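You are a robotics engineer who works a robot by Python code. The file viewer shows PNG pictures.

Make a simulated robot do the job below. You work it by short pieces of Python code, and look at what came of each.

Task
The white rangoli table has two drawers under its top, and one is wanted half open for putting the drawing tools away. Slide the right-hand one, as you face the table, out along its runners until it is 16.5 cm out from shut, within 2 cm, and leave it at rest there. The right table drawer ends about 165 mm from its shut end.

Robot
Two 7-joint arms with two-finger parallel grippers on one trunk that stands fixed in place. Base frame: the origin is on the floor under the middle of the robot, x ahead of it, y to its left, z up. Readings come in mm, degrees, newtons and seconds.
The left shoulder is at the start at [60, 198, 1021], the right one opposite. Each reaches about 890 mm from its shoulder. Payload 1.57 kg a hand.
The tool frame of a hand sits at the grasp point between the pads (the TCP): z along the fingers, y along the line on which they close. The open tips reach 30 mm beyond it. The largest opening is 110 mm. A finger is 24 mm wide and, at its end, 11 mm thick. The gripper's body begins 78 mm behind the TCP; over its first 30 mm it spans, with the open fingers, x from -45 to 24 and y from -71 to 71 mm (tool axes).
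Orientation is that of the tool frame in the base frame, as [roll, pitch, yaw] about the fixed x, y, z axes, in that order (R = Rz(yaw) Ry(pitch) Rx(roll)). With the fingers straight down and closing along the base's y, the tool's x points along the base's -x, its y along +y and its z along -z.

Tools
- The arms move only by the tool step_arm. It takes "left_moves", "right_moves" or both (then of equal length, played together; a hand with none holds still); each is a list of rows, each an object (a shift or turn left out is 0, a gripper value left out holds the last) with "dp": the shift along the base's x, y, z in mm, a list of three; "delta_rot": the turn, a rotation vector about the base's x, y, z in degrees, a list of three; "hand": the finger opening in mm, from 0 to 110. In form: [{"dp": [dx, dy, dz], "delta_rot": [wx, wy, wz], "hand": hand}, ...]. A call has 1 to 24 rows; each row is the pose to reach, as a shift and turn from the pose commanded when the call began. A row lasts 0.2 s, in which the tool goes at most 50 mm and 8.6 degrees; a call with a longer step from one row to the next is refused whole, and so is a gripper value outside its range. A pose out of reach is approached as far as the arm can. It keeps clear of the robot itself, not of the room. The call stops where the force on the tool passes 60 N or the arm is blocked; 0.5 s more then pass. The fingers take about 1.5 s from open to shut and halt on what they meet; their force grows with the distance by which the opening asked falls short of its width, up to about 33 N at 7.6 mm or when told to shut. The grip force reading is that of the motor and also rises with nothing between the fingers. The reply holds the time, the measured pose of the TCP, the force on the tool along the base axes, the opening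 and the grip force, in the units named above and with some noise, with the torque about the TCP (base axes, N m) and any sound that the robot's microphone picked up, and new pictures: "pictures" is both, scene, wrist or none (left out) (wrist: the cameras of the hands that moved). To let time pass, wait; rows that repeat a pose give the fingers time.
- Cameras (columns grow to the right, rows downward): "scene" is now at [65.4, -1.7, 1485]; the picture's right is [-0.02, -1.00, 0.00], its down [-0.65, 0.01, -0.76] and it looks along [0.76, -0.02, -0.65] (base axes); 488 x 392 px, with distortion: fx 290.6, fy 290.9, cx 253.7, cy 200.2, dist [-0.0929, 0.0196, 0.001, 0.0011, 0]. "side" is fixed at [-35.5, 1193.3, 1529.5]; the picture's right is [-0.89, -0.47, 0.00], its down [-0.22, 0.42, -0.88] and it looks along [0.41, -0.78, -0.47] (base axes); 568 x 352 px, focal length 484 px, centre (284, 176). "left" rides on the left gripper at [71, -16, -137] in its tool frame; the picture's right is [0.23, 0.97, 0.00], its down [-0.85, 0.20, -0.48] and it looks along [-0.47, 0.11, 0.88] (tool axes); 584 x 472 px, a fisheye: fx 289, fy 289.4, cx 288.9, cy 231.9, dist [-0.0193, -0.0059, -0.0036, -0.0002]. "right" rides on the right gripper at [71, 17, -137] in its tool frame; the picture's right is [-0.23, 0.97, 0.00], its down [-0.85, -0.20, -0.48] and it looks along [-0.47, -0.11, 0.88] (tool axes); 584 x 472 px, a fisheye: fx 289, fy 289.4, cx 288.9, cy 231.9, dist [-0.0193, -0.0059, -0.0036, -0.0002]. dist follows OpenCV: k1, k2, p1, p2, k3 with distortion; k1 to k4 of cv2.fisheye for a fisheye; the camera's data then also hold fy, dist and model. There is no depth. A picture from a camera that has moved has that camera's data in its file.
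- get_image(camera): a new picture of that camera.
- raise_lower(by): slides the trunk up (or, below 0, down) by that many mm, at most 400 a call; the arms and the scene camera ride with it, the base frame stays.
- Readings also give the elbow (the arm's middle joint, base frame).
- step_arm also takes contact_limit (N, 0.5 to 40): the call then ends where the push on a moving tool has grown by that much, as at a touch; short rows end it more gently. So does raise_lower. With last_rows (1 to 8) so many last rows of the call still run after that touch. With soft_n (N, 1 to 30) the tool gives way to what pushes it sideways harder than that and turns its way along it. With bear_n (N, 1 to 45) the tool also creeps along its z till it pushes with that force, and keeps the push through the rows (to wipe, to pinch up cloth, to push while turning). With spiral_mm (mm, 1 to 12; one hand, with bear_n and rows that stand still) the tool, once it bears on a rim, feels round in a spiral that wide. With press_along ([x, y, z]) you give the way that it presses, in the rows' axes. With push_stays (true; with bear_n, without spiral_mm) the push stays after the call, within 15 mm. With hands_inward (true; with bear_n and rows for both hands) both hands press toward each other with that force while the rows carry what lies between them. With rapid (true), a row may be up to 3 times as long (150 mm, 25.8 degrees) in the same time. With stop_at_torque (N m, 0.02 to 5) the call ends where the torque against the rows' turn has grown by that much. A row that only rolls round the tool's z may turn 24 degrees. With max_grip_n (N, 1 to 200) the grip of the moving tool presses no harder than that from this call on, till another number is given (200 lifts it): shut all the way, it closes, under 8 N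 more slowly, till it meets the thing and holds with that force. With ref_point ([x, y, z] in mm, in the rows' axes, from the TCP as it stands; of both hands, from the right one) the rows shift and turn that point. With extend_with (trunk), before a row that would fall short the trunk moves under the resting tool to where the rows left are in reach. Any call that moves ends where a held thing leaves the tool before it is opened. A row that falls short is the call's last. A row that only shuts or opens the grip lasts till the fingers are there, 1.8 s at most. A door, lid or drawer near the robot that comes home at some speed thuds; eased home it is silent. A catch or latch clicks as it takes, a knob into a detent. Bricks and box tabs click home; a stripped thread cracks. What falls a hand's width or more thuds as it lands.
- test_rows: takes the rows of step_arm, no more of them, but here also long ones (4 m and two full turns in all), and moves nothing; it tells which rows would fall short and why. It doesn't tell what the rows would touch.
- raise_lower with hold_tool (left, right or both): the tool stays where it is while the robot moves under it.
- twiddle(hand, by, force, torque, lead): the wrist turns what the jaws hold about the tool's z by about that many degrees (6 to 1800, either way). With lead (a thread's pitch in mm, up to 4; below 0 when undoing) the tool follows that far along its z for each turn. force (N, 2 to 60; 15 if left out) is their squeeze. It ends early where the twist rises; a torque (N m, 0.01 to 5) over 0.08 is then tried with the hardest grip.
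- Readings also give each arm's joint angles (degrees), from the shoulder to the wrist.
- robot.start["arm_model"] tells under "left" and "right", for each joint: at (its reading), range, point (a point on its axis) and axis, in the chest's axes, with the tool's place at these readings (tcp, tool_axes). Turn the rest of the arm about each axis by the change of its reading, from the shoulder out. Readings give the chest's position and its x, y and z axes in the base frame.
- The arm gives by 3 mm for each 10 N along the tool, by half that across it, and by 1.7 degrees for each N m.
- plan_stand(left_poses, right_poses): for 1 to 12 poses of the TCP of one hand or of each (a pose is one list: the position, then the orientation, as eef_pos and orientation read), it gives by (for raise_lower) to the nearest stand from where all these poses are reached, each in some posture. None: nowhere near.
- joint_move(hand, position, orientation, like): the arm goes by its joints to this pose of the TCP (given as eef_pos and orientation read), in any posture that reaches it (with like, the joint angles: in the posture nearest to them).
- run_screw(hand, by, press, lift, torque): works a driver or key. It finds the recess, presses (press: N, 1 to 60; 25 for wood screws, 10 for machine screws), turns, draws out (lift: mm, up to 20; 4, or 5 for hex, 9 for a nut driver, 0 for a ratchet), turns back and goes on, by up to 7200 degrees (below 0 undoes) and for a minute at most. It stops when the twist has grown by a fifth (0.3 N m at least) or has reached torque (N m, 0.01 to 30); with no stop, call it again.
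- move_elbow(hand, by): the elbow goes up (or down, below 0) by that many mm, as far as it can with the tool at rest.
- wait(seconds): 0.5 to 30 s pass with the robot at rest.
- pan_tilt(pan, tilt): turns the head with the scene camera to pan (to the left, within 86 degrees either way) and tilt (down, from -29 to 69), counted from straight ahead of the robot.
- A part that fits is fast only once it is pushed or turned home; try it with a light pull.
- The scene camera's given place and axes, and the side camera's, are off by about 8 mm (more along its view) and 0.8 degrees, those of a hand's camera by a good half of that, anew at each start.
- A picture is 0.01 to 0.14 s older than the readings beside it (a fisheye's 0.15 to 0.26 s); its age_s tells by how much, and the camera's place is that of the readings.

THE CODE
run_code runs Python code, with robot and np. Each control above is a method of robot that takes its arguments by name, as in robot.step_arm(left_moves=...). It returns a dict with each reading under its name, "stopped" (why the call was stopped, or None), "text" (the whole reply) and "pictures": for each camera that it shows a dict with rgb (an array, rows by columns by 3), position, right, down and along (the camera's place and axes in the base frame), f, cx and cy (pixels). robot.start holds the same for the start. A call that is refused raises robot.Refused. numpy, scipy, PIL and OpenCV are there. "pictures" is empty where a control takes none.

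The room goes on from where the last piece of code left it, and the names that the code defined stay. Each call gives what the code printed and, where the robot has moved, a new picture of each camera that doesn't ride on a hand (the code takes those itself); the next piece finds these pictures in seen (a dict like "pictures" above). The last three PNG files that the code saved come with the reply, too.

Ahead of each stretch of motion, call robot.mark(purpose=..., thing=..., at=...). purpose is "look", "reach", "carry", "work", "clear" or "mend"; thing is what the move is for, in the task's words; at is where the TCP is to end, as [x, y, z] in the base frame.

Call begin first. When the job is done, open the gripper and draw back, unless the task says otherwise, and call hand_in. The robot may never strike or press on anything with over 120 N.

Request:
begin()

```text
The code runs in /workdir/runs/start0.
time_s: 0.0
left_eef_pos: [549.7, 289.7, 827.8]
left_orientation: [180.0, -0.1, -179.9]
left_wrist_force: [-0.4, -0.7, -0.4]
left_torque: [0.02, 0.06, -0.02]
left_grip_width: 110.3
left_finger_force: 0.1
left_joint angles: [6.2, 32.6, -2.5, 92.0, -22.9, 54.6, 5.0]
left_elbow: [254.9, 304.2, 1236.8]
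right_eef_pos: [469.5, -176.4, 834.8]
right_orientation: [-180.0, -0.1, -180.0]
right_wrist_force: [0.0, 0.3, 0.6]
right_torque: [0.05, 0.0, 0.03]
right_grip_width: 109.9
right_finger_force: 0.1
right_joint angles: [-8.1, 23.4, -2.9, 113.9, -25.9, 47.6, 23.9]
right_elbow: [214.8, -273.2, 1279.1]
trunk travel left (down, up): [-469.0, 121.0]
chest position: [1.1, 1.8, 1020.6]
chest axes: [[1.0, -0.0002, -0.0019], [0.0002, 1.0, -0.0002], [0.0019, 0.0002, 1.0]]
head pan, tilt: [-1.2, 40.6]
at 0 s; pictures: scene, side
```

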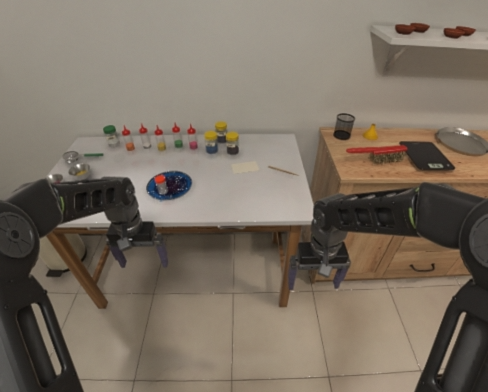

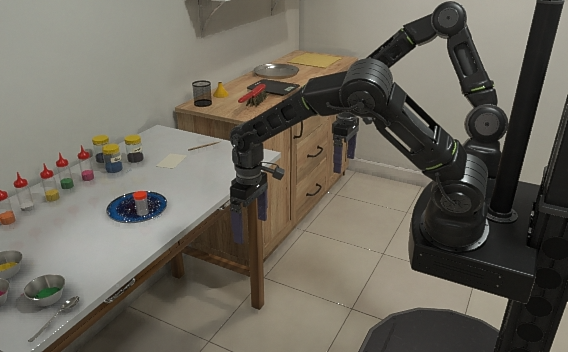

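```python
from PIL import Image
import cv2
def save(p,name,s=2,crop=None):
    im=Image.fromarray(p['rgb'])
    if crop: im=im.crop(crop)
    im=im.resize((int(im.width*s),int(im.height*s)),Image.BICUBIC); im.save(name)
P={}
for c in ['scene','side','left','right']:
    r=robot.get_image(camera=c)
    P[c]=r['pictures'][c]
    print(c,{k:v for k,v in P[c].items() if k!='rgb'})
save(P['scene'],'a.png',4,(30,150,340,320))
save(P['left'],'b.png',2)
save(P['right'],'c.png',2)
print(robot.start['arm_model'])
```

```text
scene {'position': array([  65.4,   -1.7, 1485. ]), 'right': array([-2.150e-02, -9.998e-01,  3.000e-04]), 'down': array([-0.6522,  0.0138, -0.7579]), 'along': array([ 0.7578, -0.0165, -0.6523]), 'f': 290.6, 'cx': 253.7, 'cy': 200.2, 'fy': 290.9, 'dist': array([-0.0929,  0.0196,  0.001 ,  0.0011,  0.    ]), 'model': 'radial', 'age_s': 0.039}
side {'position': array([ -35.5, 1193.3, 1529.5]), 'right': array([-0.885 , -0.4655,  0.    ]), 'down': array([-0.2192,  0.4167, -0.8822]), 'along': array([ 0.4107, -0.7808, -0.4708]), 'f': 483.6, 'cx': 284.0, 'cy': 176.0, 'age_s': 0.051}
left {'position': array([478.2, 276. , 965.5]), 'right': array([-2.261e-01,  9.741e-01, -4.000e-04]), 'down': array([0.8554, 0.1987, 0.4783]), 'along': array([ 0.466 ,  0.1078, -0.8782]), 'f': 289.0, 'cx': 288.9, 'cy': 231.9, 'fy': 289.4, 'dist': array([-0.0193, -0.0059, -0.0036, -0.0002]), 'model': 'fisheye', 'age_s': 0.182}
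right {'position': array([ 397.6, -158.3,  971.8]), 'right': array([ 0.227 ,  0.9739, -0.001 ]), 'down': array([ 0.8548, -0.1988,  0.4793]), 'along': array([ 0.4667, -0.1096, -0.8777]), 'f': 289.0, 'cx': 288.9, 'cy': 231.9, 'fy': 289.4, 'dist': array([-0.0193, -0.0059, -0.0036, -0.0002]), 'model': 'fisheye', 'age_s': 0.184}
{'left': {'at': [6.21, 32.61, -2.5, 92.03, -22.89, 54.58, 4.95], 'range': [[-129.0, 129.0], [-84.0, 118.0], [-147.0, 147.0], [2.0, 147.0], [-164.0, 164.0], [-81.0, 81.0], [-172.0, 172.0]], 'point': [[58.3, 143.2, -150.2], [58.0, 198.2, 0.4], [107.4, 229.9, 71.8], [252.6, 301.8, 218.5], [360.2, 306.6, 183.7], [545.5, 290.6, 52.2], [545.7, 290.6, -17.8]], 'axis': [[-0.0018, 0.3427, 0.9395], [-0.1074, 0.934, -0.3409], [-0.5343, -0.3434, -0.7725], [-0.144, 0.9374, -0.3171], [-0.8136, 0.0704, 0.5772], [0.0865, 0.9962, 0.0005], [-0.0028, -0.0003, 1.0]], 'slides': [False, False, False, False, False, False, False], 'tcp': [546.2, 290.6, -190.8], 'tool_axes': [[-1.0, 0.0002, -0.0028], [0.0002, 1.0, 0.0003], [0.0028, 0.0003, -1.0]]}, 'right': {'at': [-8.1, 23.42, -2.87, 113.94, -25.9, 47.62, 23.9], 'range': [[-129.0, 129.0], [-84.0, 118.0], [-147.0, 147.0], [2.0, 147.0], [-164.0, 164.0], [-81.0, 81.0], [-172.0, 172.0]], 'point': [[58.3, -143.7, -150.2], [58.0, -198.7, 0.3], [94.2, -222.9, 81.8], [211.7, -271.8, 259.5], [310.6, -245.3, 211.5], [464.9, -177.1, 58.4], [465.1, -177.1, -11.6]], 'axis': [[0.0018, 0.3431, -0.9393], [-0.1416, 0.9299, 0.3394], [0.3919, -0.2622, 0.8819], [-0.0959, 0.9416, 0.3226], [0.6772, 0.2993, -0.6722], [-0.405, 0.9143, -0.0009], [0.0028, 0.0003, -1.0]], 'slides': [False, False, False, False, False, False, False], 'tcp': [465.6, -177.1, -184.6], 'tool_axes': [[-1.0, 0.0003, -0.0028], [0.0003, 1.0, 0.0003], [0.0028, 0.0003, -1.0]]}}
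at 0 s; pictures: a.png, b.png, c.png
```

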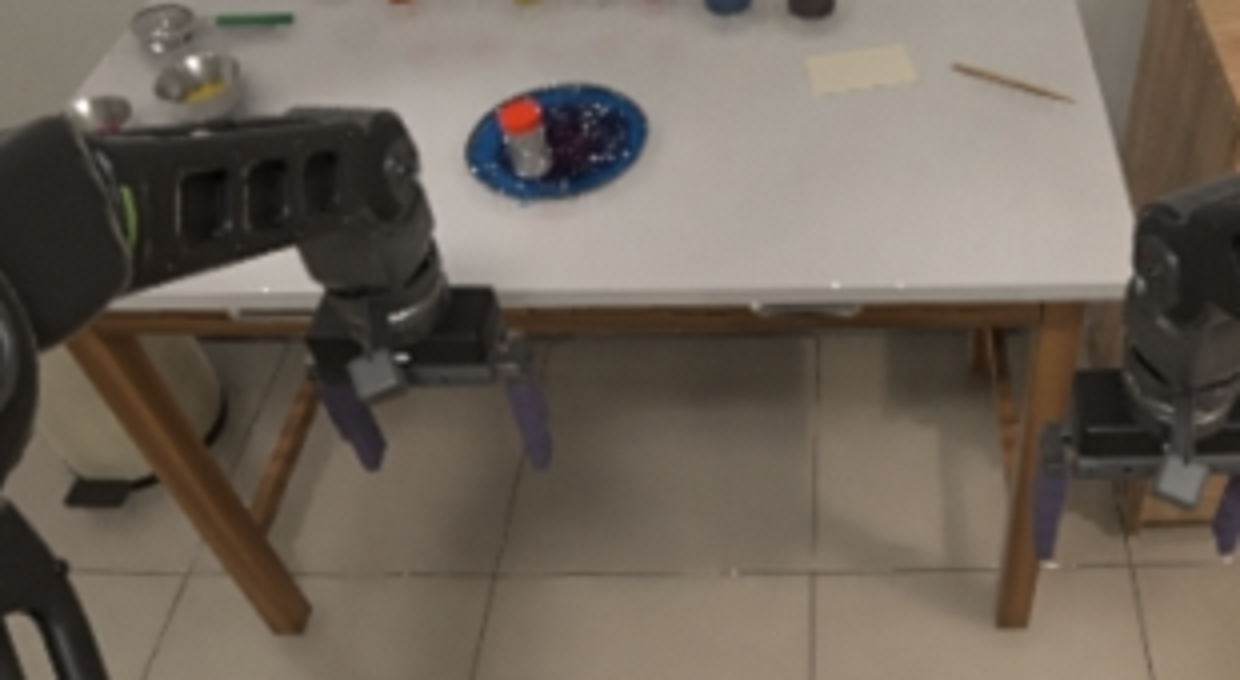

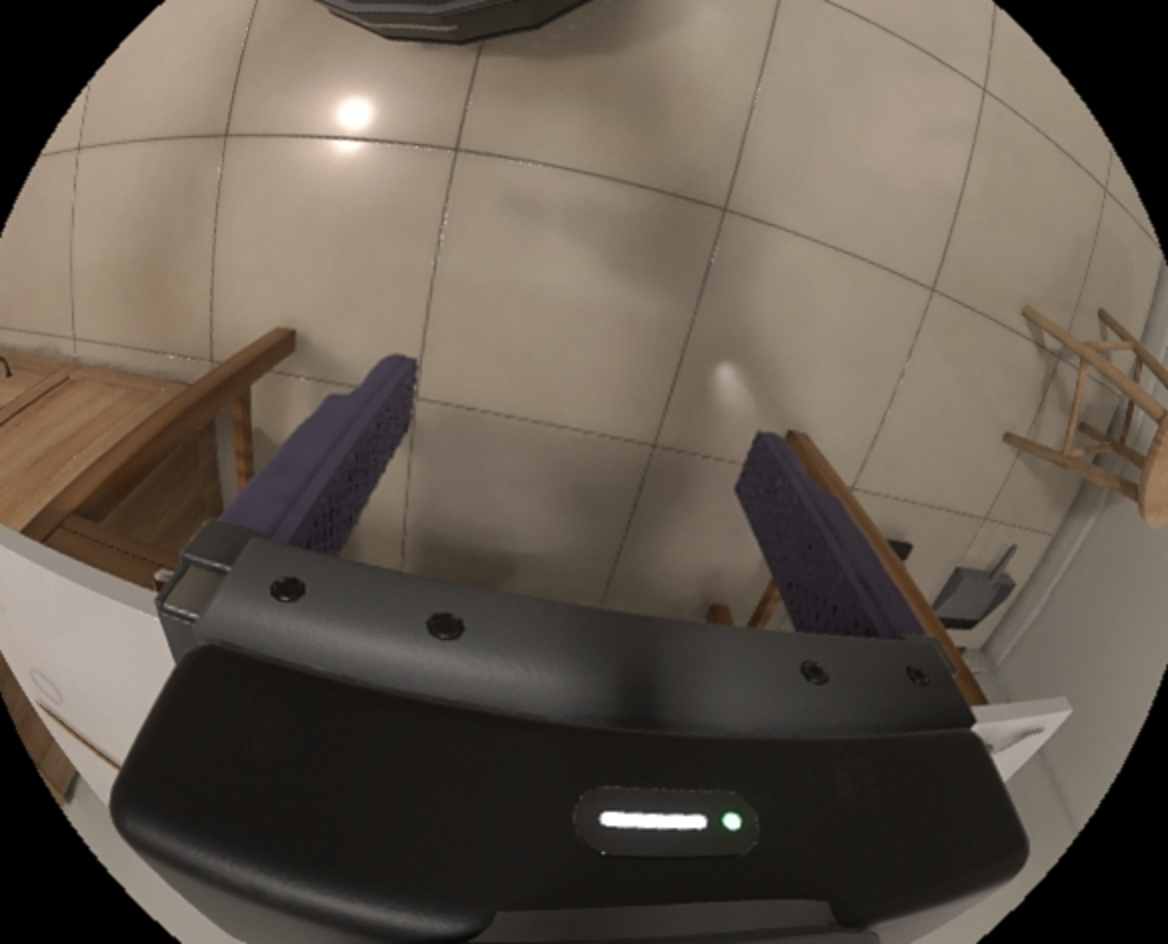

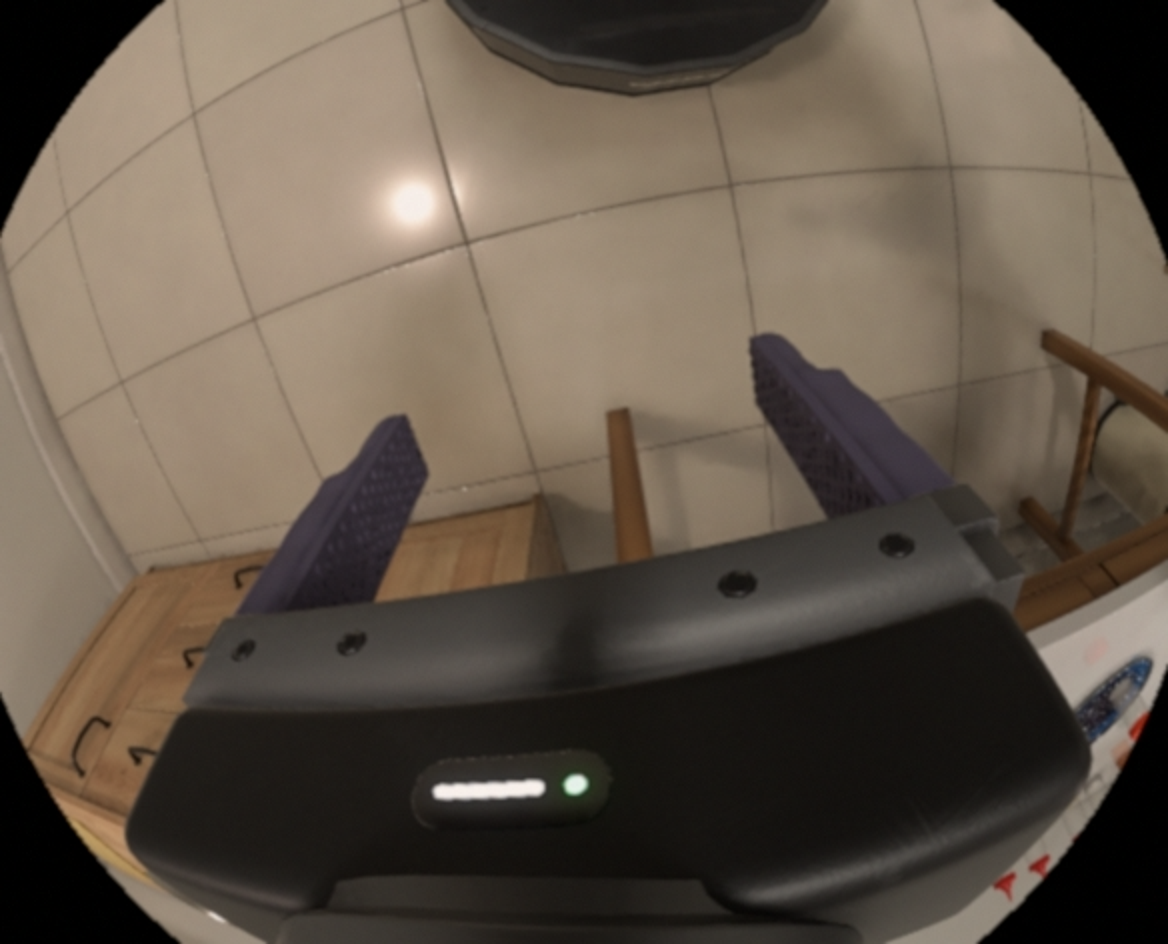

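```python
def ray(p,u,v):
    K=np.array([[p['f'],0,p['cx']],[0,p.get('fy',p['f']),p['cy']],[0,0,1]])
    pt=np.array([[[u,v]]],float)
    m=p.get('model')
    if m=='fisheye': x,y=cv2.fisheye.undistortPoints(pt,K,np.array(p['dist'],float))[0,0]
    elif m=='radial': x,y=cv2.undistortPoints(pt,K,np.array(p['dist'],float))[0,0]
    else: x,y=(u-p['cx'])/p['f'],(v-p['cy'])/p['f']
    d=x*np.array(p['right'])+y*np.array(p['down'])+np.array(p['along'])
    return np.array(p['position'],float),d/np.linalg.norm(d)
def proj(p,X):
    K=np.array([[p['f'],0,p['cx']],[0,p.get('fy',p['f']),p['cy']],[0,0,1]])
    d=np.array(X,float)-p['position']
    c=np.array([[[d@p['right'],d@p['down'],d@p['along']]]])
    m=p.get('model')
    if m=='fisheye': return cv2.fisheye.projectPoints(c,np.zeros(3),np.zeros(3),K,np.array(p['dist'],float))[0][0,0]
    return cv2.projectPoints(c,np.zeros(3),np.zeros(3),K,np.array(p.get('dist',np.zeros(5)),float))[0][0,0]
def tri(*rs):
    A=np.zeros((3,3));b=np.zeros(3)
    for o,d in rs:
        M=np.eye(3)-np.outer(d,d);A+=M;b+=M@o
    X=np.linalg.solve(A,b)
    return X.round(1),[round(np.linalg.norm(np.cross(X-o,d)),1) for o,d in rs]
def plane(p,u,v,ax,val):
    o,d=ray(p,u,v); return (o+d*(val-o[ax])/d[ax]).round(1)
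def avg(c,n=6):
    ps=[robot.get_image(camera=c)['pictures'][c] for i in range(n)]
    p=dict(ps[-1]); p['rgb']=np.mean([q['rgb'] for q in ps],0).astype(np.uint8); return p
P['side']=avg('side');P['scene']=avg('scene')
save(P['side'],'a.png',4,(0,100,320,352))
save(P['scene'],'b.png',8,(180,190,330,260))
save(P['side'],'c.png',8,(70,230,200,330))
```

```text
at 0 s; pictures: a.png, b.png, c.png
```

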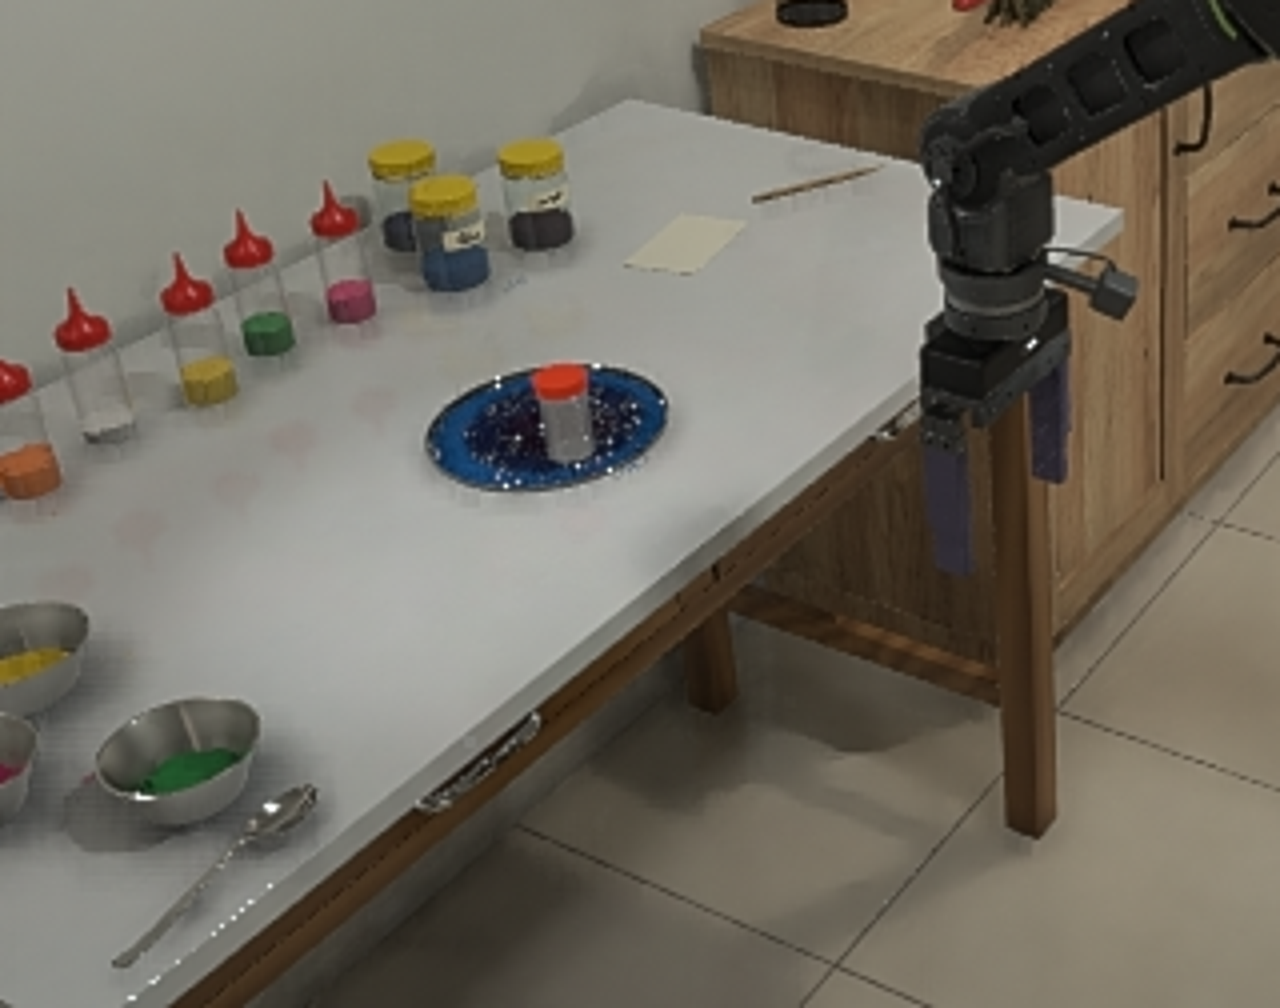

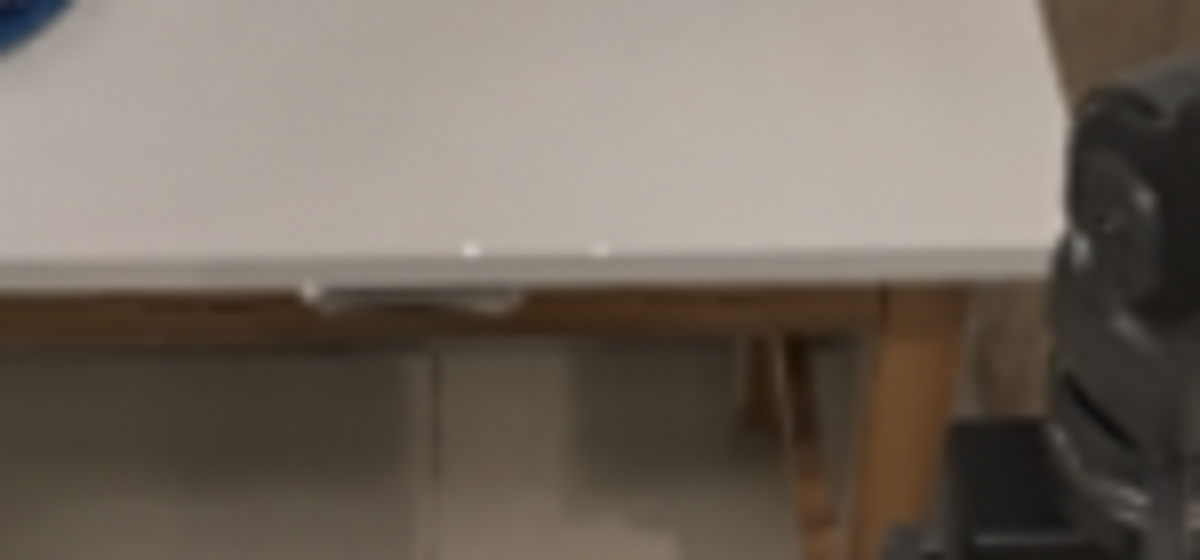

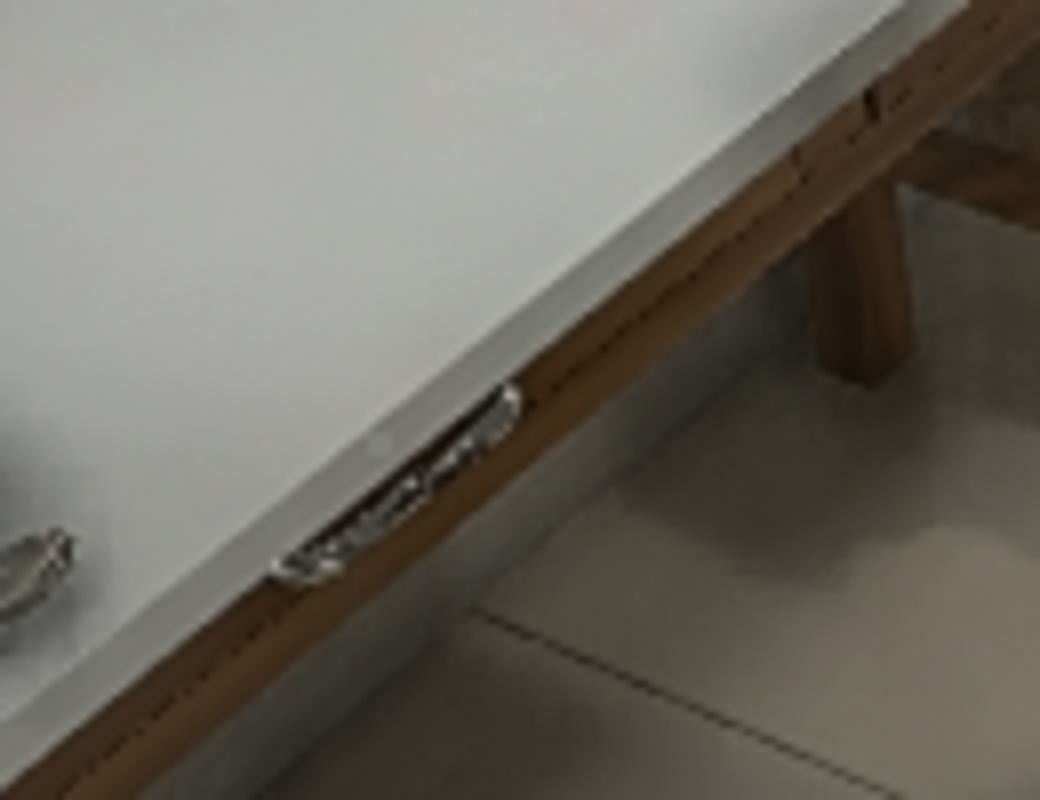

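```python
S=P['scene'];D=P['side']
pairs={'back right corner':((294.5,134),(630/4,100+100/4)),
'red cap':((30+520/4,150+110/4),(561/4,100+376/4)),
'leg foot':((30+1000/4,150+627/4),(1040/4,100+838/4)),
'stick end':((30+953/4,150+67/4),(753/4,100+200/4)),
'paper':((30+818/4,150+95/4),(695/4,100+274/4)),
'front right corner':((313.5,221),(1122/4,100+211/4)),
'r handle left end':((180+315/8,190+303/8),(880/4,100+437/4)),
'l handle left end':((30+235/4,150+317/4),(425/4,100+808/4)),
}
for k,(a,b) in pairs.items(): print(k,tri(ray(S,*a),ray(D,*b)))
for z in (730,750,770):
    print(z,plane(S,180,222.5,2,z),plane(S,310,221,2,z),plane(S,60,223,2,z),plane(D,70,230+720/8,2,z),plane(D,70+905/8,230,2,z))
```

```text
back right corner (array([1319.1, -226. ,  791.2]), [np.float64(26.8), np.float64(26.8)])
red cap (array([904. , 320.9, 847.7]), [np.float64(23.2), np.float64(23.2)])
leg foot (array([ 822.6, -158.9,   42.3]), [np.float64(32.9), np.float64(32.9)])
stick end (array([1049.8,  -83. ,  788.8]), [np.float64(22.9), np.float64(22.9)])
paper (array([1006.7,   55.3,  785.3]), [np.float64(23.6), np.float64(23.6)])
front right corner (array([ 735. , -216.6,  786.6]), [np.float64(20.4), np.float64(20.4)])
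r handle left end (array([785.9, 107. , 707.7]), [np.float64(20.5), np.float64(20.5)])
l handle left end (array([787.5, 596. , 707.6]), [np.float64(19.2), np.float64(19.2)])
730 [822.7 253.2 730. ] [ 820.7 -225.9  730. ] [826.3 718.3 730. ] [767.9 702.  730. ] [766.1 298.5 730. ]
750 [802.6 246.4 750. ] [ 800.7 -220.   750. ] [806.2 699.2 750. ] [747.8 714.3 750. ] [746.1 320.9 750. ]
770 [782.6 239.7 770. ] [ 780.7 -214.   770. ] [786.  680.2 770. ] [727.7 726.6 770. ] [726.  343.3 770. ]
at 0 s; pictures: none, as the robot has not moved
```

```python
from scipy.spatial.transform import Rotation as Ro, Slerp
def Rm(o): return Ro.from_euler('xyz',o,degrees=True)
def ori(sy,pitch=0):
    z=np.array([np.cos(np.radians(pitch)),0,-np.sin(np.radians(pitch))]);x=np.array([0,sy,0.]);y=np.cross(z,x)
    return Ro.from_matrix(np.c_[x,y,z])
st=robot.start
for hand in ('left','right'):
  for sy in (1,-1):
    R=ori(sy); e=list(R.as_euler('xyz',degrees=True))
    poses=[[x,55,700]+e for x in (540,620,700,800)]
    r=robot.plan_stand(**{hand+'_poses':poses})
    print(hand,sy,np.round(e),r['text'])
    p0=np.array(st[hand+'_eef_pos']);R0=Rm(st[hand+'_orientation'])
    rv=(R*R0.inv()).as_rotvec(degrees=True)
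    rows=[{'dp':list(np.array([x,55,700])-p0),'delta_rot':list(rv)} for x in (660,790,625,540)]
    print('   ',robot.test_rows(**{hand+'_moves':rows})['text'])
save(P['scene'],'a.png',3);save(P['side'],'b.png',2.5)
```

```text
left 1 [90.  0. 90.] by: -300.0
    every row is in reach
left -1 [-90.   0. -90.] by: -300.0
    every row is in reach
right 1 [90.  0. 90.] by: -300.0
    every row is in reach
right -1 [-90.   0. -90.] by: -300.0
    every row is in reach
at 0 s; pictures: scene, side, a.png, b.png
```

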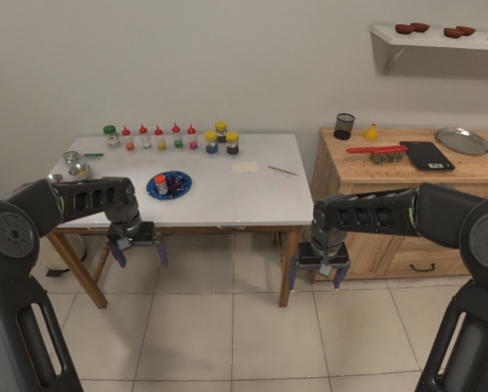

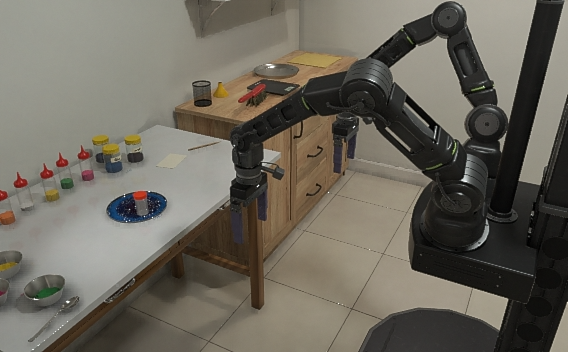

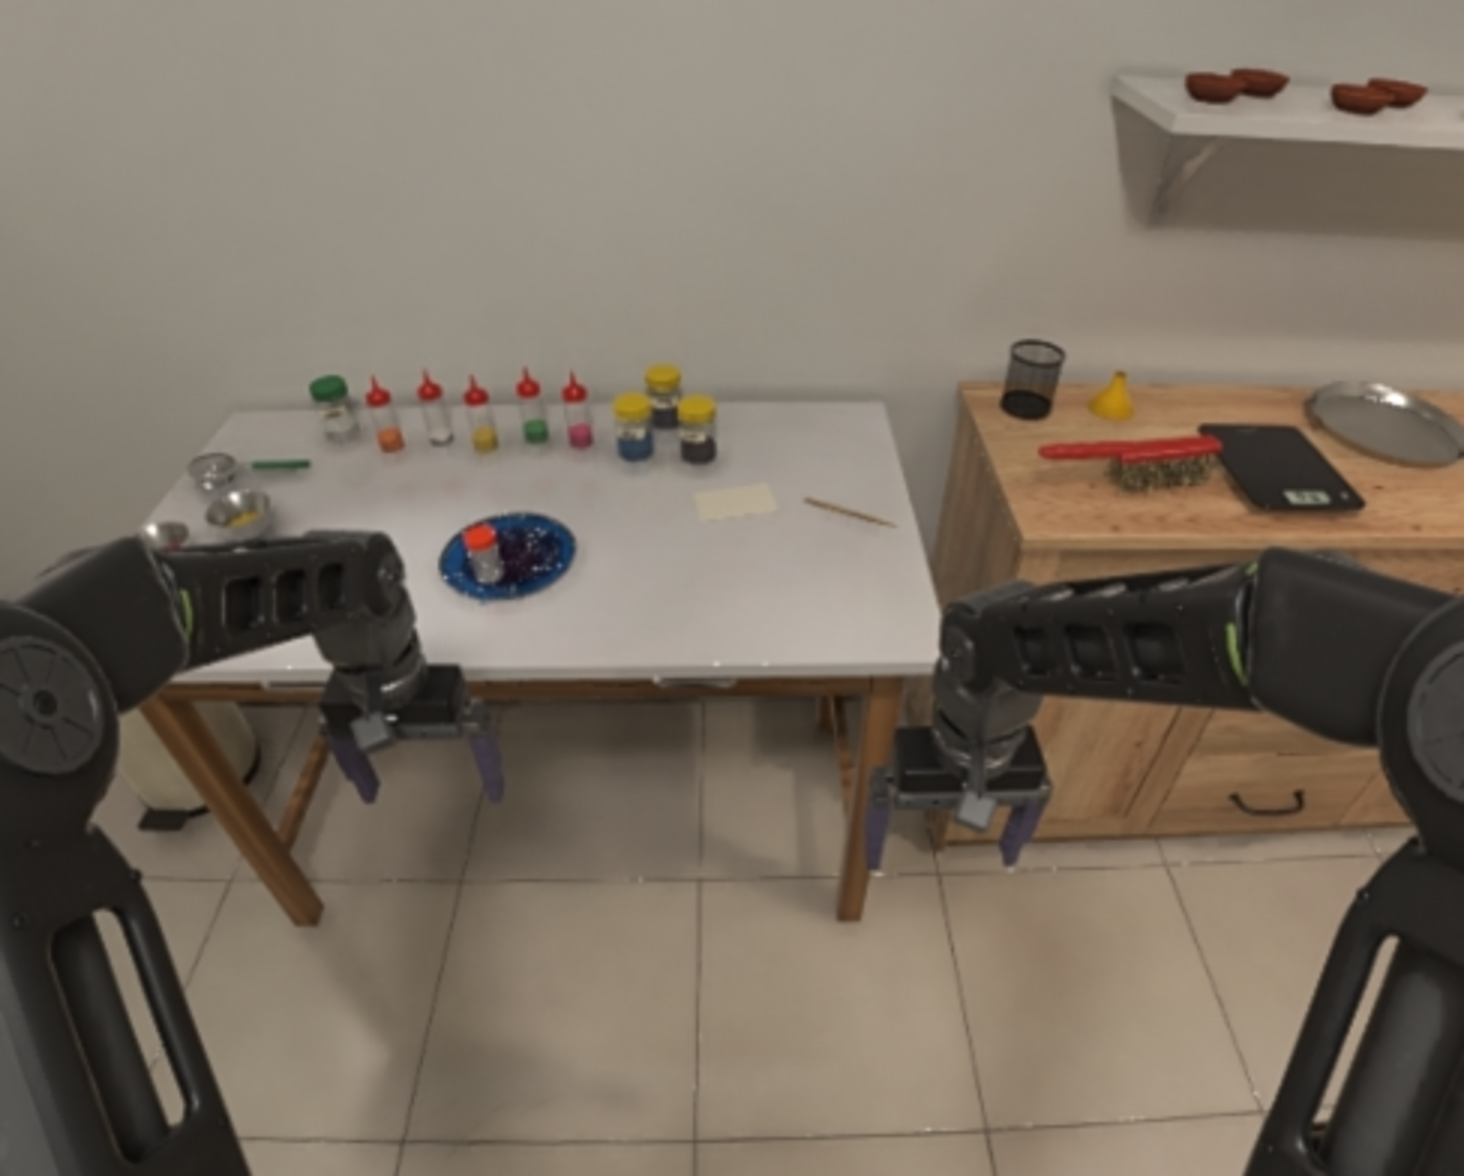

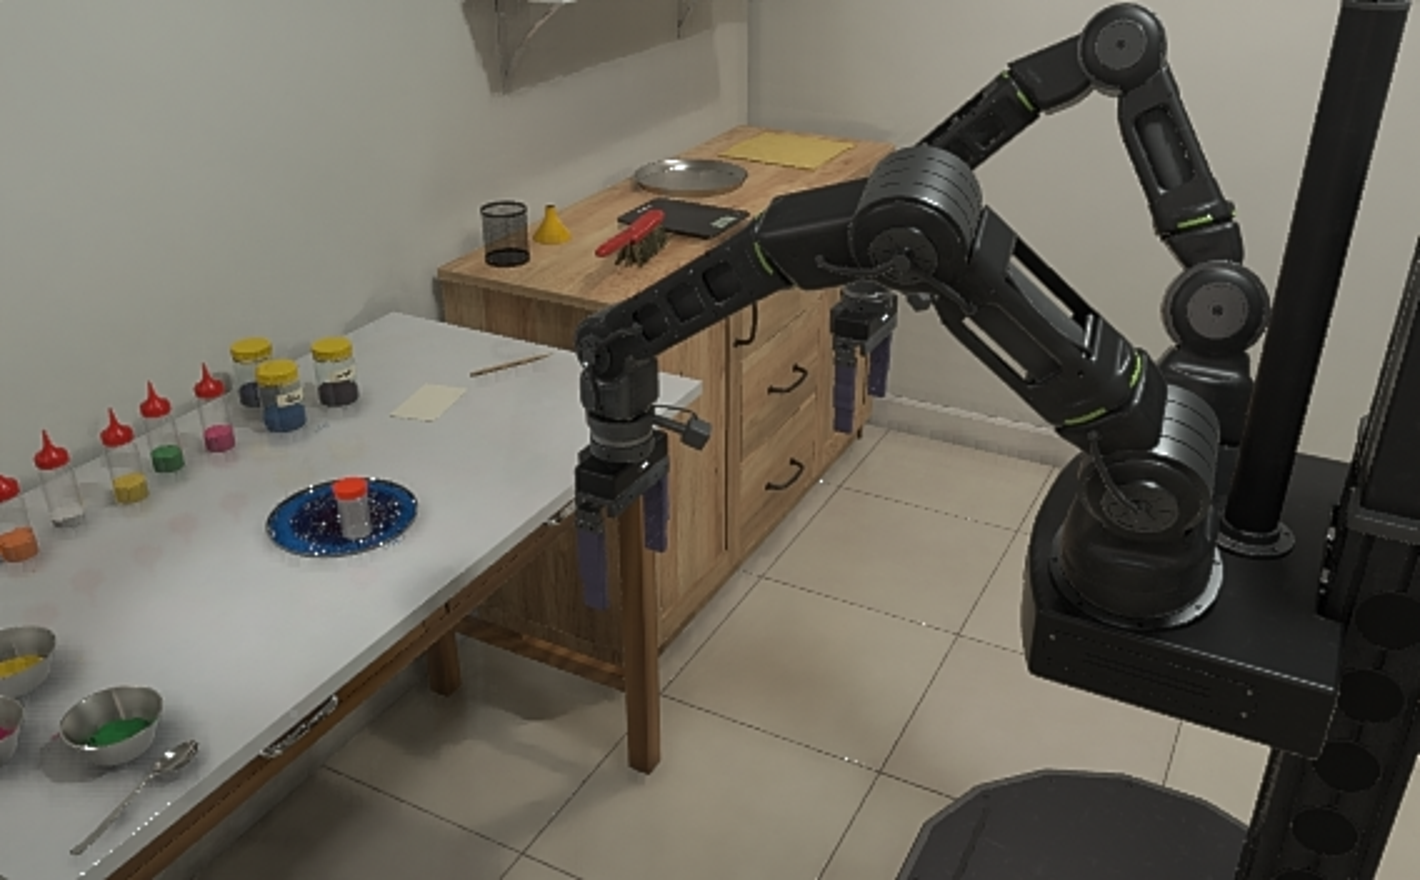

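```python
from scipy.optimize import least_squares
s3=lambda u,v:('scene',u/3,v/3); d25=lambda u,v:('side',u/2.5,v/2.5); l2=lambda u,v:('left',u/2,v/2); r2=lambda u,v:('right',u/2,v/2)
pts={
'f1':([s3(369,799),d25(595,606)],[549.7,350.2,797.8]),
'f2':([s3(495,800),d25(656,549)],[549.7,229.2,797.8]),
'f3':([s3(875,867),d25(843,430)],[469.5,-115.9,804.8]),
'f4':([s3(1010,865),d25(878,395)],[469.5,-236.9,804.8]),
't1':([s3(940,872),d25(661,694),r2(537,470),l2(212,361)],'z'),
't2':([s3(988,1129),d25(880,772),r2(467,243),l2(228,134)],'z'),
't3':([s3(699,880),d25(521,853),l2(418,399)],'z'),
't4':([s3(695,1139),r2(731,185),l2(458,150)],'z'),
't5':([s3(401,1141),r2(951,167),l2(725,209)],'z'),
't6':([s3(460,881),r2(959,384),l2(655,444)],'z'),
}
for k,(a,b) in pairs.items(): pts[k]=([('scene',)+a,('side',)+b],'z' if k=='leg foot' else None)
pts['leg foot'][0].extend([r2(629,408),l2(296,331)])
cams=['scene','side','left','right']
def adj(p,x):
    q=dict(p);R=Ro.from_rotvec(x[3:],degrees=True);q['position']=p['position']+x[:3]
    for k in('right','down','along'):q[k]=R.apply(p[k])
    return q
X0=np.concatenate([tri(*[ray(P[c],u,v) for c,u,v in o])[0] for o,_ in pts.values()])
def res(x):
    out=[];C={}
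    for i,c in enumerate(cams):
        xx=x[6*i:6*i+6];C[c]=adj(P[c],xx);s=1 if i<2 else .55
        out+=list(xx[:3]/(8*s))+list(xx[3:]/(.7*s))
    for j,(o,kn) in enumerate(pts.values()):
        X=x[24+3*j:27+3*j]
        for c,u,v in o: out+=list((proj(C[c],X)-[u,v])/0.8)
        if kn=='z':out.append(X[2])
        elif kn is not None: out+=list((X-kn)/2)
    return np.array(out)
sol=least_squares(res,np.r_[np.zeros(24),X0])
print(sol.cost,sol.x[:24].reshape(4,6).round(2))
for j,k in enumerate(pts):print(k,sol.x[24+3*j:27+3*j].round(1))
cal={c:sol.x[6*i:6*i+6] for i,c in enumerate(cams)}
S2=adj(S,cal['scene']);D2=adj(D,cal['side'])
for z in (740,750,760,770):
    print(z,plane(S2,180,222.5,2,z),plane(S2,310,221,2,z),plane(S2,60,223,2,z),plane(D2,70,230+720/8,2,z),plane(D2,70+905/8,230,2,z))
for z in (670,690):print(plane(S2,180+305/8,190+300/8,2,z),plane(S2,180+523/8,190+300/8,2,z))
```

```text
13.070910548883266 [[ 7.23  0.73 -1.91 -0.5   1.74 -0.28]
 [-6.41 -1.47  3.84  0.13 -0.44  0.5 ]
 [ 0.76 -0.08  0.49  0.21  0.06 -0.1 ]
 [ 2.71 -2.57 -0.04 -0.55 -0.38 -0.26]]
f1 [550.1 350.9 797.7]
f2 [549.3 229.6 797.6]
f3 [ 469.6 -116.5  804.8]
f4 [ 468.7 -236.9  804.2]
t1 [ 922.7 -376.6    0. ]
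t2 [ 4.701e+02 -3.768e+02 -1.000e-01]
t3 [9.227e+02 7.850e+01 1.000e-01]
t4 [469.9  76.4  -0. ]
t5 [4.676e+02 5.289e+02 1.000e-01]
t6 [918.7 530.    0. ]
back right corner [1348.2 -244.2  760.6]
red cap [914.  314.7 827.3]
leg foot [ 8.319e+02 -1.777e+02  1.000e-01]
stick end [1066.1  -95.1  765.1]
paper [1020.5   45.5  762.4]
front right corner [ 743.5 -228.5  769.3]
r handle left end [792.6  98.5 688.6]
l handle left end [794.9 591.6 685.8]
740 [773.2 232.1 740. ] [ 773.  -225.6  740. ] [774.9 671.6 740. ] [770.7 710.  740. ] [771.6 308.  740. ]
750 [763.7 228.9 750. ] [ 763.5 -222.6  750. ] [765.4 662.5 750. ] [760.5 716.1 750. ] [761.3 319.1 750. ]
760 [754.3 225.8 760. ] [ 754.1 -219.6  760. ] [756.  653.5 760. ] [750.2 722.1 760. ] [751.  330.3 760. ]
770 [744.9 222.6 770. ] [ 744.7 -216.6  770. ] [746.5 644.4 770. ] [740.  728.2 770. ] [740.8 341.4 770. ]
[811.4 105.6 670. ] [809.8   3.1 670. ]
[793.2 103.  690. ] [791.7   3.  690. ]
at 0 s; pictures: none, as the robot has not moved
```

```python
AM=st['arm_model']
print([k for k in st.keys()])
def fk(hand,q,dz=0):
    m=AM[hand];R=np.eye(3);t=np.zeros(3);ps=[]
    for i in range(7):
        a=np.array(m['axis'][i]);p=np.array(m['point'][i]);ps.append(R@p+t)
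        Ri=Ro.from_rotvec(a*np.radians(q[i]-m['at'][i])).as_matrix()
        t=t+R@(p-Ri@p);R=R@Ri
    c=np.array([1.1,1.8,1020.6+dz])
    return R@np.array(m['tcp'])+t+c,R@np.array(m['tool_axes']).T,np.array(ps)+c
def ik(hand,q0,p,R,dz=0):
    lo,hi=np.array(AM[hand]['range']).T
    def f(q):
        a,b,_=fk(hand,q,dz);return np.r_[a-p,5*Ro.from_matrix(b@R.as_matrix().T).as_rotvec(degrees=True),0.05*(q-q0)]
    s=least_squares(f,np.clip(q0,lo+2.1,hi-2.1),bounds=(lo+2,hi-2));return s.x,np.linalg.norm(s.fun[:6])
for hand in('left','right'):
  for sy in (1,-1):
   for dz in (0,-200):
    p0=np.array(st[hand+'_eef_pos'])+[0,0,dz];R0=Rm(st[hand+'_orientation']);R=ori(sy);rv=(R*R0.inv()).as_rotvec()
    q=np.array(AM[hand]['at'])
    for t in np.linspace(0,1,16): q,e=ik(hand,q,p0+t*(np.array([670,52,688])-p0),Ro.from_rotvec(rv*t)*R0,dz)
    print(hand,sy,dz)
    for x in (670,785,620,560):
        q,e=ik(hand,q,np.array([x,52,688]),R,dz);print('  ',x,q.round(),round(e,1),fk(hand,q,dz)[2][3].round())
```

```text
['stopped', 'text', 'time_s', 'left_eef_pos', 'left_orientation', 'left_wrist_force', 'left_torque', 'left_grip_width', 'left_finger_force', 'left_joint angles', 'left_elbow', 'right_eef_pos', 'right_orientation', 'right_wrist_force', 'right_torque', 'right_grip_width', 'right_finger_force', 'right_joint angles', 'right_elbow', 'trunk travel left (down, up)', 'chest position', 'chest axes', 'head pan, tilt', 'pictures', 'arm_model']
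left 1 0
   670 [ -34.   98.  -31.   87. -146.   76.   98.] 0.0 [ 318.   29. 1006.]
   785 [ -23.  105.  -35.   55. -148.   57.   89.] 0.1 [335.  76. 953.]
   620 [ -44.  100.  -33.   96. -138.   79.  105.] 0.1 [ 287.  -10. 1007.]
   560 [ -57.  106.  -33.  106. -127.   79.  114.] 0.0 [232. -56. 996.]
left 1 -200
   670 [ -37.   60.  -24.  112. -156.   72.   85.] 0.0 [294.  95. 995.]
   785 [ -29.   69.  -25.   85. -158.   56.   82.] 0.0 [327. 102. 943.]
   620 [ -40.   57.  -23.  122. -154.   79.   86.] 0.0 [ 281.   91. 1009.]
   560 [ -59.   63.  -34.  133. -144.   79.  100.] 0.1 [ 224.   18. 1010.]
left -1 0
   670 [ 33. 102.  37.  87. -34. -76.  35.] 0.0 [319. 302. 886.]
   785 [ 20. 107.  42.  54. -32. -57.  43.] 0.1 [336. 232. 885.]
   620 [ 43. 106.  39.  96. -42. -79.  27.] 0.1 [287. 330. 855.]
   560 [ 56. 112.  38. 106. -53. -79.  18.] 0.0 [232. 353. 814.]
left -1 -200
   670 [ 34.  79.  52. 112. -13. -79.  20.] 0.0 [329. 353. 804.]
   785 [ 26.  84.  53.  85. -12. -61.  22.] 0.0 [349. 306. 797.]
   620 [ 49.  98.  63. 122. -26. -79.  -2.] 0.1 [281. 375. 694.]
   560 [ 61. 112.  62. 133. -36. -79. -16.] 0.1 [224. 369. 620.]
right 1 0
   670 [-26.  97.  -9.  75.  27. -79.  74.] 0.0 [332. -51. 994.]
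   785 [-18. 112. -11.  33.  27. -54.  64.] 0.2 [321. -73. 909.]
   620 [-43.  99. -20.  85.  43. -79.  87.] 0.1 [ 287.   13. 1010.]
   560 [-57. 102. -24.  95.  56. -79.  97.] 0.0 [ 233.   60. 1014.]
right 1 -200
   670 [-23.  64.   4. 101.  26. -78.  60.] 0.0 [ 327. -122.  959.]
   785 [-20.  74.   2.  73.  24. -60.  55.] 0.0 [ 346. -116.  905.]
   620 [-40.  62.  -9. 111.  36. -79.  72.] 0.1 [284. -67. 990.]
   560 [-56.  63. -19. 121.  46. -79.  83.] 0.0 [ 229.  -15. 1006.]
right -1 0
   670 [ -49.  106.  -34.   75. -127.   65.   92.] 0.0 [264.  32. 982.]
   785 [ -28.  116.  -39.   33. -126.   49.   73.] 0.2 [304. -46. 906.]
   620 [ -51.  103.  -28.   85. -128.   73.   93.] 0.1 [ 256.   42. 1002.]
   560 [ -57.  102.  -24.   95. -124.   79.   97.] 0.0 [ 233.   60. 1014.]
right -1 -200
   670 [ -50.   69.  -26.  101. -139.   65.   81.] 0.0 [262. -18. 973.]
   785 [ -40.   78.  -28.   73. -141.   50.   74.] 0.0 [307. -35. 913.]
   620 [ -54.   66.  -24.  111. -137.   71.   82.] 0.0 [243. -13. 990.]
   560 [ -59.   63.  -21.  121. -133.   77.   84.] 0.0 [ 220.   -6. 1005.]
at 0 s; pictures: none, as the robot has not moved
```

```python
hand='left'
for yaw in (0,-10,-15,-20):
    R=Ro.from_euler('z',yaw,degrees=True)*ori(-1)
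    p0=np.array(st[hand+'_eef_pos']);R0=Rm(st[hand+'_orientation']);rv=(R*R0.inv()).as_rotvec()
    q=np.array(AM[hand]['at'])
    for t in np.linspace(0,1,16):
        q,e=ik(hand,q,p0+t*(np.array([680,52,688])-p0),Ro.from_rotvec(rv*t)*R0)
        if yaw==-15: print(q.round())
    print(yaw,np.degrees(np.linalg.norm(rv)))
    for x in (680,785,620,550):
        q,e=ik(hand,q,np.array([x,52,688]),R);print('  ',x,q.round(),round(e,1),fk(hand,q)[2][3].round())
    rows=[{'dp':list(np.array([x,52,688])-p0),'delta_rot':list(np.degrees(rv))} for x in (680,790,620,550)]
    print('   ',robot.test_rows(left_moves=rows)['text'])
```

```text
0 120.00000000000001
   680 [ 32. 102.  37.  84. -33. -75.  35.] 0.0 [321. 298. 886.]
   785 [ 20. 107.  42.  54. -32. -57.  43.] 0.1 [336. 232. 885.]
   620 [ 43. 106.  39.  96. -42. -79.  27.] 0.1 [287. 330. 855.]
   550 [ 58. 113.  37. 107. -54. -79.  16.] 0.0 [223. 355. 808.]
    every row is in reach
-10 114.40449733788563
   680 [ 50. 111.  50.  87. -54. -53.  28.] 0.0 [261. 340. 832.]
   785 [ 33. 112.  56.  57. -57. -42.  43.] 0.1 [310. 270. 852.]
   620 [ 54. 107.  42.  98. -54. -61.  26.] 0.1 [247. 365. 837.]
   550 [ 60. 106.  35. 110. -58. -69.  22.] 0.0 [220. 385. 832.]
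    every row is in reach
[  6.  33.  -2.  91. -23.  55.   5.]
[  8.  33.  -1.  94. -19.  49.   6.]
[ 11.  33.   1.  96. -14.  42.   6.]
[14. 33.  4. 99. -9. 35.  6.]
[ 19.  34.   8. 102.  -5.  27.   4.]
[ 24.  36.  14. 104.  -0.  19.   2.]
[ 32.  39.  21. 107.   3.  11.  -1.]
[ 39.  44.  30. 108.   3.   3.  -2.]
[ 46.  51.  38. 110.   0.  -5.  -3.]
[ 52.  60.  43. 110.  -4. -12.  -3.]
[ 56.  70.  48. 109. -10. -19.  -2.]
[ 59.  80.  51. 108. -18. -24.  -2.]
[ 61.  91.  54. 104. -27. -27.   0.]
[ 63. 102.  56. 100. -39. -29.   4.]
[ 63. 112.  58.  94. -53. -31.  12.]
[ 58. 116.  56.  87. -64. -40.  26.]
-15 111.75203816001063
   680 [ 58. 116.  56.  87. -64. -40.  26.] 0.0 [229. 345. 806.]
   785 [ 37. 115.  63.  57. -70. -33.  47.] 0.1 [297. 279. 839.]
   620 [ 61. 110.  46.  99. -61. -50.  25.] 0.1 [219. 376. 821.]
   550 [ 68. 108.  38. 110. -64. -56.  22.] 0.0 [186. 397. 818.]
    every row is in reach
-20 109.20747972534417
   680 [ 60. 116.  58.  86. -71. -32.  31.] 0.0 [221. 351. 804.]
   785 [ 37. 113.  62.  56. -80. -30.  59.] 0.1 [299. 286. 844.]
   620 [ 62. 107.  46.  98. -65. -45.  31.] 0.1 [218. 386. 831.]
   550 [ 69. 106.  38. 110. -67. -51.  26.] 0.0 [183. 409. 828.]
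    every row is in reach
at 0 s; pictures: scene, side
```

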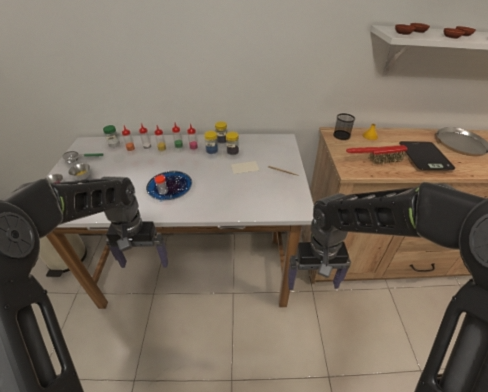

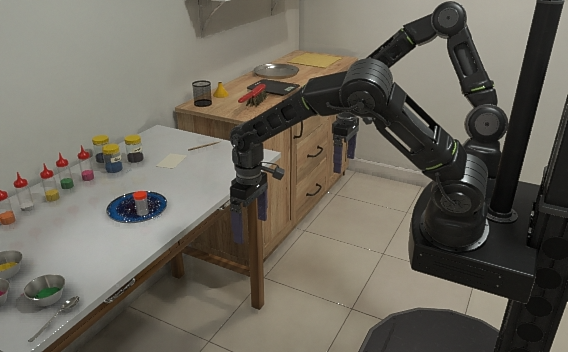

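```python
RG=Ro.from_euler('z',-8,degrees=True)*ori(-1)
p0=np.array(st['left_eef_pos']);R0=Rm(st['left_orientation']);rv=(RG*R0.inv()).as_rotvec(degrees=True)
def ease(n,k=3):
    w=np.array([min(1,(i+1)/(k+1),(n-i)/(k+1)) for i in range(n)]);return np.cumsum(w)/w.sum()
p1=np.array([680,54,688.])
rows=[{'dp':list((p1-p0)*t),'delta_rot':list(rv*t),'hand':float(110-68*t)} for t in ease(18)]
t=robot.test_rows(left_moves=rows)['text'];print(t)
if 'every row is in reach' in t:
    robot.mark(purpose='reach',thing='handle of the right table drawer',at=list(p1))
    r=robot.step_arm(left_moves=rows);print(r['text'])
    L1=avg('left',4);save(L1,'a.png',2)
```

```text
every row is in reach
time_s: 4.8
left_eef_pos: [680.1, 54.4, 691.0]
left_orientation: [-90.0, 0.1, -97.8]
left_wrist_force: [-0.4, -0.4, -0.3]
left_torque: [0.0, -0.01, 0.0]
left_grip_width: 41.9
left_finger_force: 0.0
left_joint angles: [50.4, 111.0, 50.7, 87.9, -52.9, -54.7, 25.2]
left_elbow: [259.5, 336.2, 828.2]
right_eef_pos: [469.5, -176.4, 835.1]
right_orientation: [-180.0, -0.1, -180.0]
right_wrist_force: [-0.1, -0.6, 0.3]
right_torque: [-0.03, 0.01, -0.02]
right_grip_width: 109.9
right_finger_force: 0.1
right_joint angles: [-8.1, 23.3, -2.8, 113.8, -25.8, 47.9, 23.9]
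right_elbow: [214.8, -273.2, 1279.1]
left joints allow a turn about the tool's z of: [240.0, -150.0]
trunk travel left (down, up): [-469.0, 121.0]
chest position: [2.3, 0.1, 1019.7]
chest axes: [[1.0, 0.0, -0.0019], [0.0, 1.0, 0.0], [0.0019, 0.0, 1.0]]
head pan, tilt: [-1.2, 40.6]
at 5 s; pictures: scene, side, a.png
```

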